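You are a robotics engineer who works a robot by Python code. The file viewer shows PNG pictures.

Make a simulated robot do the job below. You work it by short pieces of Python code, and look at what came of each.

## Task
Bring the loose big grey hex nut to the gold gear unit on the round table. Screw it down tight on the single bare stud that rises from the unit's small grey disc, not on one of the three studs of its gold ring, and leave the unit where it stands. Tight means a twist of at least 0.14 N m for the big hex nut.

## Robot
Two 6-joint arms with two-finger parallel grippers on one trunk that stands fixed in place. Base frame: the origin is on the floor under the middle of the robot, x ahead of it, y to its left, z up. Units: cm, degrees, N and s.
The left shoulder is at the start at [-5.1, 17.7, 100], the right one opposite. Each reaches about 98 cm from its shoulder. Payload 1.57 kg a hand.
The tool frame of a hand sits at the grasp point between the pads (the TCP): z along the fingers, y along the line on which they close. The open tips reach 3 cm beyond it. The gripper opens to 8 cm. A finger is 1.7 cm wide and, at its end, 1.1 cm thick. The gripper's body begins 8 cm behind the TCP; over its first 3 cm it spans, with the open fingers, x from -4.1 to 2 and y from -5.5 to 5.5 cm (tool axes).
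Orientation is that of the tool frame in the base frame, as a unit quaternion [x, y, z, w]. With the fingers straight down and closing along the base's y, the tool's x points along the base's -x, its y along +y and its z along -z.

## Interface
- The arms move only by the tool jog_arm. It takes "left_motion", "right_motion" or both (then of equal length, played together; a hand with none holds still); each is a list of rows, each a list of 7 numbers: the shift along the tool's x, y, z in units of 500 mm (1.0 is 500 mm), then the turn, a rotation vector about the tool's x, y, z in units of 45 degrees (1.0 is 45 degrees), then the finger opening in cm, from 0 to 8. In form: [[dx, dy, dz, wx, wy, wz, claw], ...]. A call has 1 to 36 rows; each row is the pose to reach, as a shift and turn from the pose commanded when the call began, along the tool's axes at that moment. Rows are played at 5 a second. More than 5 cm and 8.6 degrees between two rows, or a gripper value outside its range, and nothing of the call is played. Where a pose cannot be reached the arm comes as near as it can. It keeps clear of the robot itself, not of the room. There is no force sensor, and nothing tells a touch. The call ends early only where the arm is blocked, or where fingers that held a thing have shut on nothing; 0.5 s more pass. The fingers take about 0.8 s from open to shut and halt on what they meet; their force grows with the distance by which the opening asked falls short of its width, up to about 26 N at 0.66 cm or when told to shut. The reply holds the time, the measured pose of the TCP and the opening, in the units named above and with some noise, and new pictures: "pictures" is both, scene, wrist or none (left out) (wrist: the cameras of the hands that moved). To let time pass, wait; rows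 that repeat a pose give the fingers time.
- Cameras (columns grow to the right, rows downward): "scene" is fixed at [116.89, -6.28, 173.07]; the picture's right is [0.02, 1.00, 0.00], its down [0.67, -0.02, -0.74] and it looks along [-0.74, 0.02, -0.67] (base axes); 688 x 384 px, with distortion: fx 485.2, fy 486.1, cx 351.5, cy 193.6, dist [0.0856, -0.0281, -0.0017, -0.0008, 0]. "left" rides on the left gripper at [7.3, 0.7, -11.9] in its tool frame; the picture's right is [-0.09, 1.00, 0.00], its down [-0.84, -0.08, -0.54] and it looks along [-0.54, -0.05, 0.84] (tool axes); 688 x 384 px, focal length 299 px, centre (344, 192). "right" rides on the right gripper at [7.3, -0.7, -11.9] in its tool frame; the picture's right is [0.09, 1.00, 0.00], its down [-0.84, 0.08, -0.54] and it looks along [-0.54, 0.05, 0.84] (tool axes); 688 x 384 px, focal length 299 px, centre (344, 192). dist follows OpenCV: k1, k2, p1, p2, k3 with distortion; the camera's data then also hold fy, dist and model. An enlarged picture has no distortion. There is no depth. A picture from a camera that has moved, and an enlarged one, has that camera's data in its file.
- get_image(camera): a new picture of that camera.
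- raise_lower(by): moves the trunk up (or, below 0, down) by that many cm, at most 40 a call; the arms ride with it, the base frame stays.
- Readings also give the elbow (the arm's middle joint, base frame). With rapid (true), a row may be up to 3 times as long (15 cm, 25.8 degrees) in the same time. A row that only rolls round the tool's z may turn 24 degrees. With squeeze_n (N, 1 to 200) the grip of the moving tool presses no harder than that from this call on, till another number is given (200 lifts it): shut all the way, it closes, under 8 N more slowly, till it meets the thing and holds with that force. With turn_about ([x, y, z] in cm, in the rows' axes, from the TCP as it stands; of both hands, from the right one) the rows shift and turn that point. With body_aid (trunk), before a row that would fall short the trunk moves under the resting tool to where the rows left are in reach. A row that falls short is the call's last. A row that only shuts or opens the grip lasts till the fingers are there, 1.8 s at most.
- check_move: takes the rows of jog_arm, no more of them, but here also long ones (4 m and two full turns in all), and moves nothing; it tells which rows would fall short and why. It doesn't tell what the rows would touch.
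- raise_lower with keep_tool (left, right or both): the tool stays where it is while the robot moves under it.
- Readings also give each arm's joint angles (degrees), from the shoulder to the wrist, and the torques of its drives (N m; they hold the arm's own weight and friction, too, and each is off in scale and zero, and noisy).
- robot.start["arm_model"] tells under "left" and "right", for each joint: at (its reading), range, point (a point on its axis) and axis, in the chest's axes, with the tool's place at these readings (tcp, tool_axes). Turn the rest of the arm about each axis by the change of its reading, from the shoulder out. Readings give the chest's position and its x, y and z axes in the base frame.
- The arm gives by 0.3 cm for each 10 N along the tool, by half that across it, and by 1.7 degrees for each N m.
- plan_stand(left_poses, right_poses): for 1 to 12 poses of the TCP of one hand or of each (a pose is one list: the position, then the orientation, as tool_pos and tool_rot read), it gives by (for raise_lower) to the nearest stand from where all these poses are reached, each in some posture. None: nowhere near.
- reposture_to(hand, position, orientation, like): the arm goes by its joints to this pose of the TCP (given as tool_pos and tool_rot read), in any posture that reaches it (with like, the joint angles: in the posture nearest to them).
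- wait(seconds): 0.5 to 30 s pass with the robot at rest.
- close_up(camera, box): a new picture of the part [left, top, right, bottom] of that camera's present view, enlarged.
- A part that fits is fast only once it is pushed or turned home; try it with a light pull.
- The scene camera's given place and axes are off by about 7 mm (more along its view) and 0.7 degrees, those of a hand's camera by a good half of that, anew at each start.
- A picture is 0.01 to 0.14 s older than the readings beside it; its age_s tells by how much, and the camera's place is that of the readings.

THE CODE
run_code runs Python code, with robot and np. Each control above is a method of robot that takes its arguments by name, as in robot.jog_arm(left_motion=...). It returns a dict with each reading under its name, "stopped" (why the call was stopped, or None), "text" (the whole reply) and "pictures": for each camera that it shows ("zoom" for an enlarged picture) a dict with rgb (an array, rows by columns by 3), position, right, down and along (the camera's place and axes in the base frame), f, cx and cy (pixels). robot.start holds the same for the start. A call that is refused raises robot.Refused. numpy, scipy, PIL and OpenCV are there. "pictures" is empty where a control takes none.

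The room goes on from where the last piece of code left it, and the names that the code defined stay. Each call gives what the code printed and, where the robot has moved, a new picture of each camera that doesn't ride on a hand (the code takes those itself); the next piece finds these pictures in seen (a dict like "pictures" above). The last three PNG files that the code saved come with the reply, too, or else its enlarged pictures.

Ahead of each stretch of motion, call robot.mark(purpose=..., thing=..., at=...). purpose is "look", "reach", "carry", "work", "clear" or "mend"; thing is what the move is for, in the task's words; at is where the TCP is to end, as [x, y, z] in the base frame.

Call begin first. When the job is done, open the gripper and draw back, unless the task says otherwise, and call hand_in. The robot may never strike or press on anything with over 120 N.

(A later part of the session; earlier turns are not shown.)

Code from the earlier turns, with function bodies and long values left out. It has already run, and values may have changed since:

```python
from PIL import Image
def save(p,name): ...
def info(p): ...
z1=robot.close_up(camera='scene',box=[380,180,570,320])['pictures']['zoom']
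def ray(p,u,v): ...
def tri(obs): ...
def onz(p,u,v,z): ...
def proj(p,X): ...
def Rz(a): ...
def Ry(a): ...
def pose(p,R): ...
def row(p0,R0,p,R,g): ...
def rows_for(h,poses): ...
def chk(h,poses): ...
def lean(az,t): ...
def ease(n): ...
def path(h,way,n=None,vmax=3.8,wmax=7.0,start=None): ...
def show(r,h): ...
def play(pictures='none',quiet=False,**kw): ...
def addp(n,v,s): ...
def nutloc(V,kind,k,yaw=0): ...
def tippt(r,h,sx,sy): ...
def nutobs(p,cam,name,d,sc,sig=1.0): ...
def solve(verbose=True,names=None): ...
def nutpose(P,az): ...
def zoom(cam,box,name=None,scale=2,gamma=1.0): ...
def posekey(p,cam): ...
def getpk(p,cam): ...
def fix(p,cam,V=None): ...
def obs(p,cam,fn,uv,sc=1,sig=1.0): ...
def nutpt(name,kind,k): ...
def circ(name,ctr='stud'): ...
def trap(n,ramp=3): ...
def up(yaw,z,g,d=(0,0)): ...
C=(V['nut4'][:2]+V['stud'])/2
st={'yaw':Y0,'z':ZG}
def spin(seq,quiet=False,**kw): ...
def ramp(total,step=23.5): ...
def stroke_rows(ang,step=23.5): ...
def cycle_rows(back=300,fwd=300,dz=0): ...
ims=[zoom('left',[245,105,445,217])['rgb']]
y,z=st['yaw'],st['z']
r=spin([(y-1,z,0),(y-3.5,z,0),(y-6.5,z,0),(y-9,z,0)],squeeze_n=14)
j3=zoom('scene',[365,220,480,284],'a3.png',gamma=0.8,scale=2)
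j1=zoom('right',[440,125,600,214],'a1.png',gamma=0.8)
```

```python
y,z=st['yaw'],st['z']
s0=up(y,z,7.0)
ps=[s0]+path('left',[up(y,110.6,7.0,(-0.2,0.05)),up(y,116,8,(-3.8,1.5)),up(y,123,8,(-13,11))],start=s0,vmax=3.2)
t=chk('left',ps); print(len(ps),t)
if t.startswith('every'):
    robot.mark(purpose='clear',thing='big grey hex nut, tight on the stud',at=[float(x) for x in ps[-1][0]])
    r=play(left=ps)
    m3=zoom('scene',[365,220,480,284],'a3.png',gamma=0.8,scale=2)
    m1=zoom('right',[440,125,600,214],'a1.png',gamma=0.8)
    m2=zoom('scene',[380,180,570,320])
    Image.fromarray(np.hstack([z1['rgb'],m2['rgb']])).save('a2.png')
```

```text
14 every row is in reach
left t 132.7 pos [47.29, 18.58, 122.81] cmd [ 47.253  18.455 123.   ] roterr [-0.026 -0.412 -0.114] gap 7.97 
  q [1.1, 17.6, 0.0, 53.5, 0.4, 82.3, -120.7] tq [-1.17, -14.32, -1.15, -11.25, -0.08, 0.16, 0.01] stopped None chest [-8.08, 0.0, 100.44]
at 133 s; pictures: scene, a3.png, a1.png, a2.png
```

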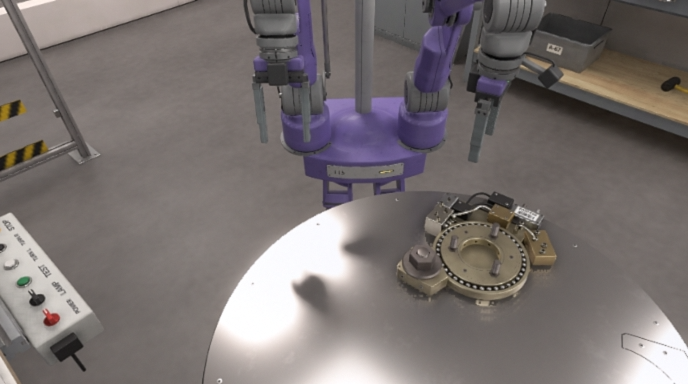

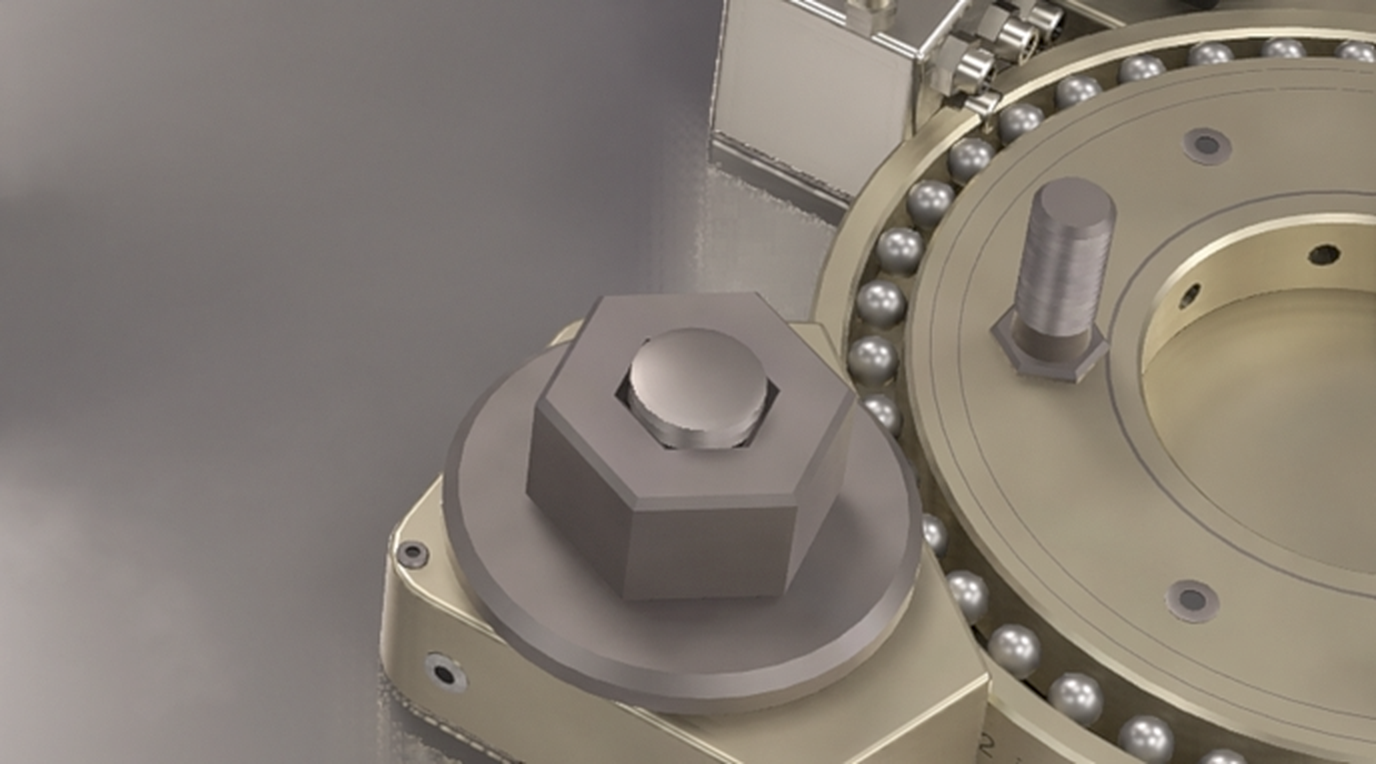

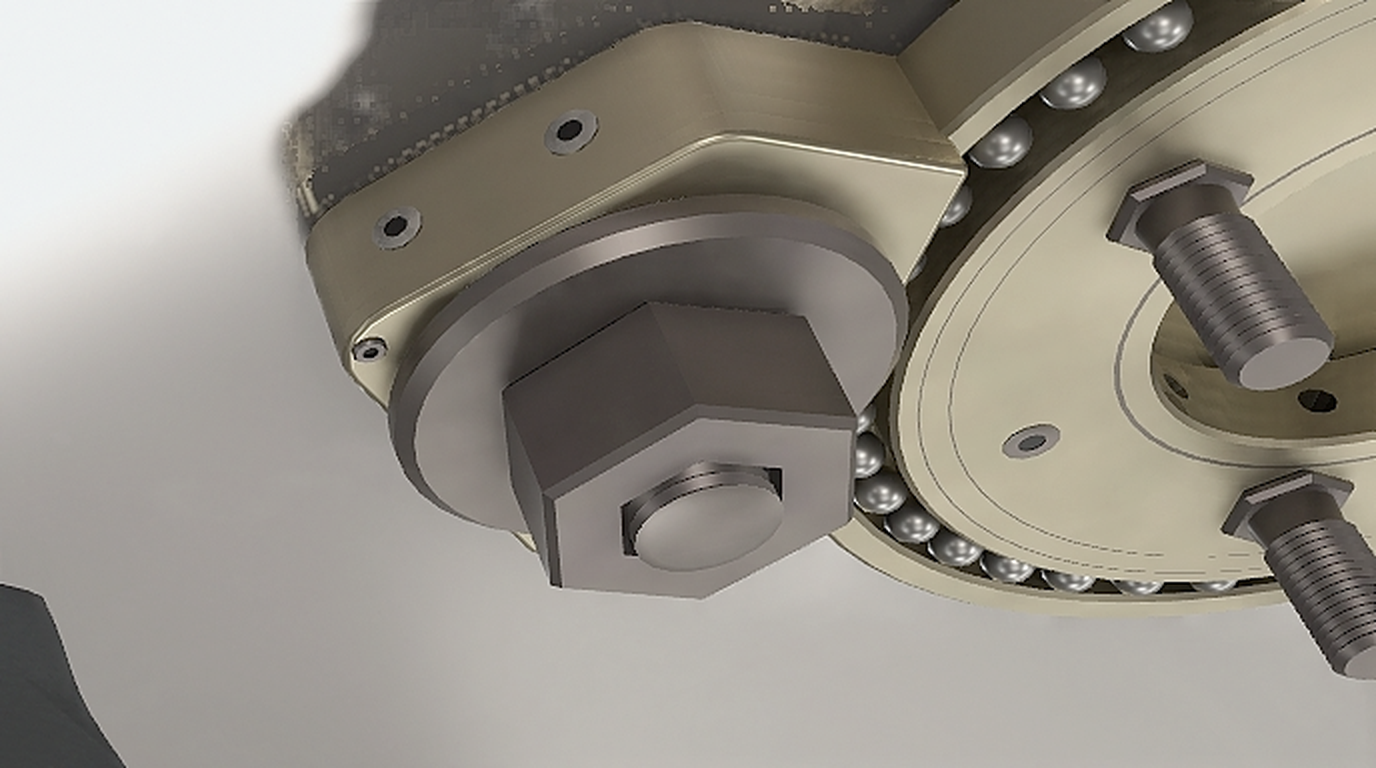

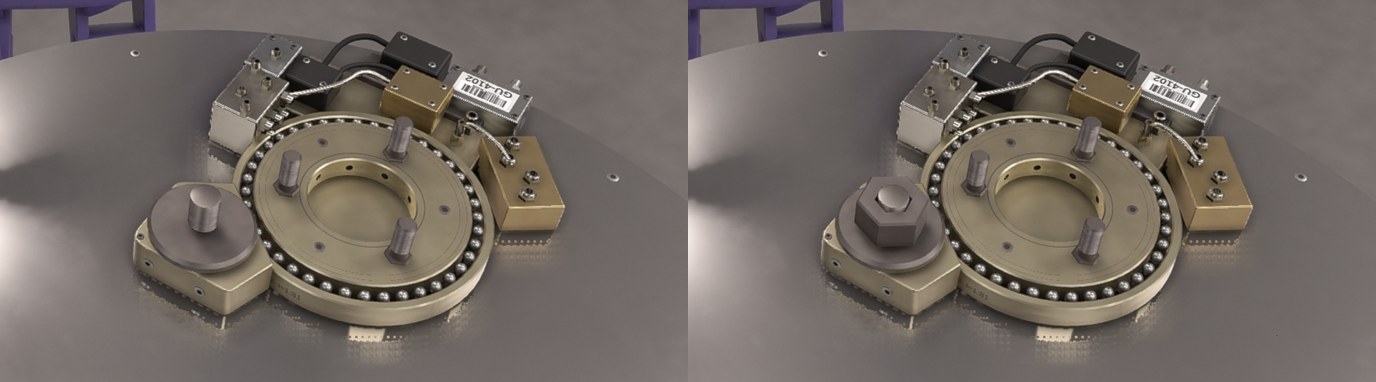

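```python
addp('nut6',[60.25,7.46,103.63,-30],[.05,.05,2,8])
nutobs(m3,'scene','nut6',dict(s0=(635,510),t0=(638,496),s1=(797,506),s5=(535,406),l0=(624,599),l1=(785,596),l5=(527,492),i2=(780,390),i5=(613,395),i1=(744,448)),2,1.3)
nutobs(m1,'right','nut6',dict(s4=(697,404),t4=(700,418),s5=(542,492),t5=(553,500),l4=(649,302),l5=(504,389),l3=(805,316),i0=(625,554),i5=(622,506),i3=(782,469),t1=(703,599)),2,1.3)
V=solve(names=['nut6','disc','stud'])
print('gap nut-disc',V['nut6'][2]-V['disc'][0])
```

```text
stud [60.257  7.457] +- [0.024 0.02 ]
disc [103.623   3.455] +- [0.074 0.008]
nut6 [ 60.241   7.447 103.623 -29.926] +- [0.025 0.02  0.077 0.301]
rms 0.5725571544883287 worst [(139, 1.8), (351, 1.8), (135, 1.8), (140, 1.6), (68, 1.6), (101, 1.6)]
gap nut-disc 0.00039255533137350085
at 133 s; pictures: none, as the robot has not moved
```

Request:
hand_in()

```text
Handed in.
```

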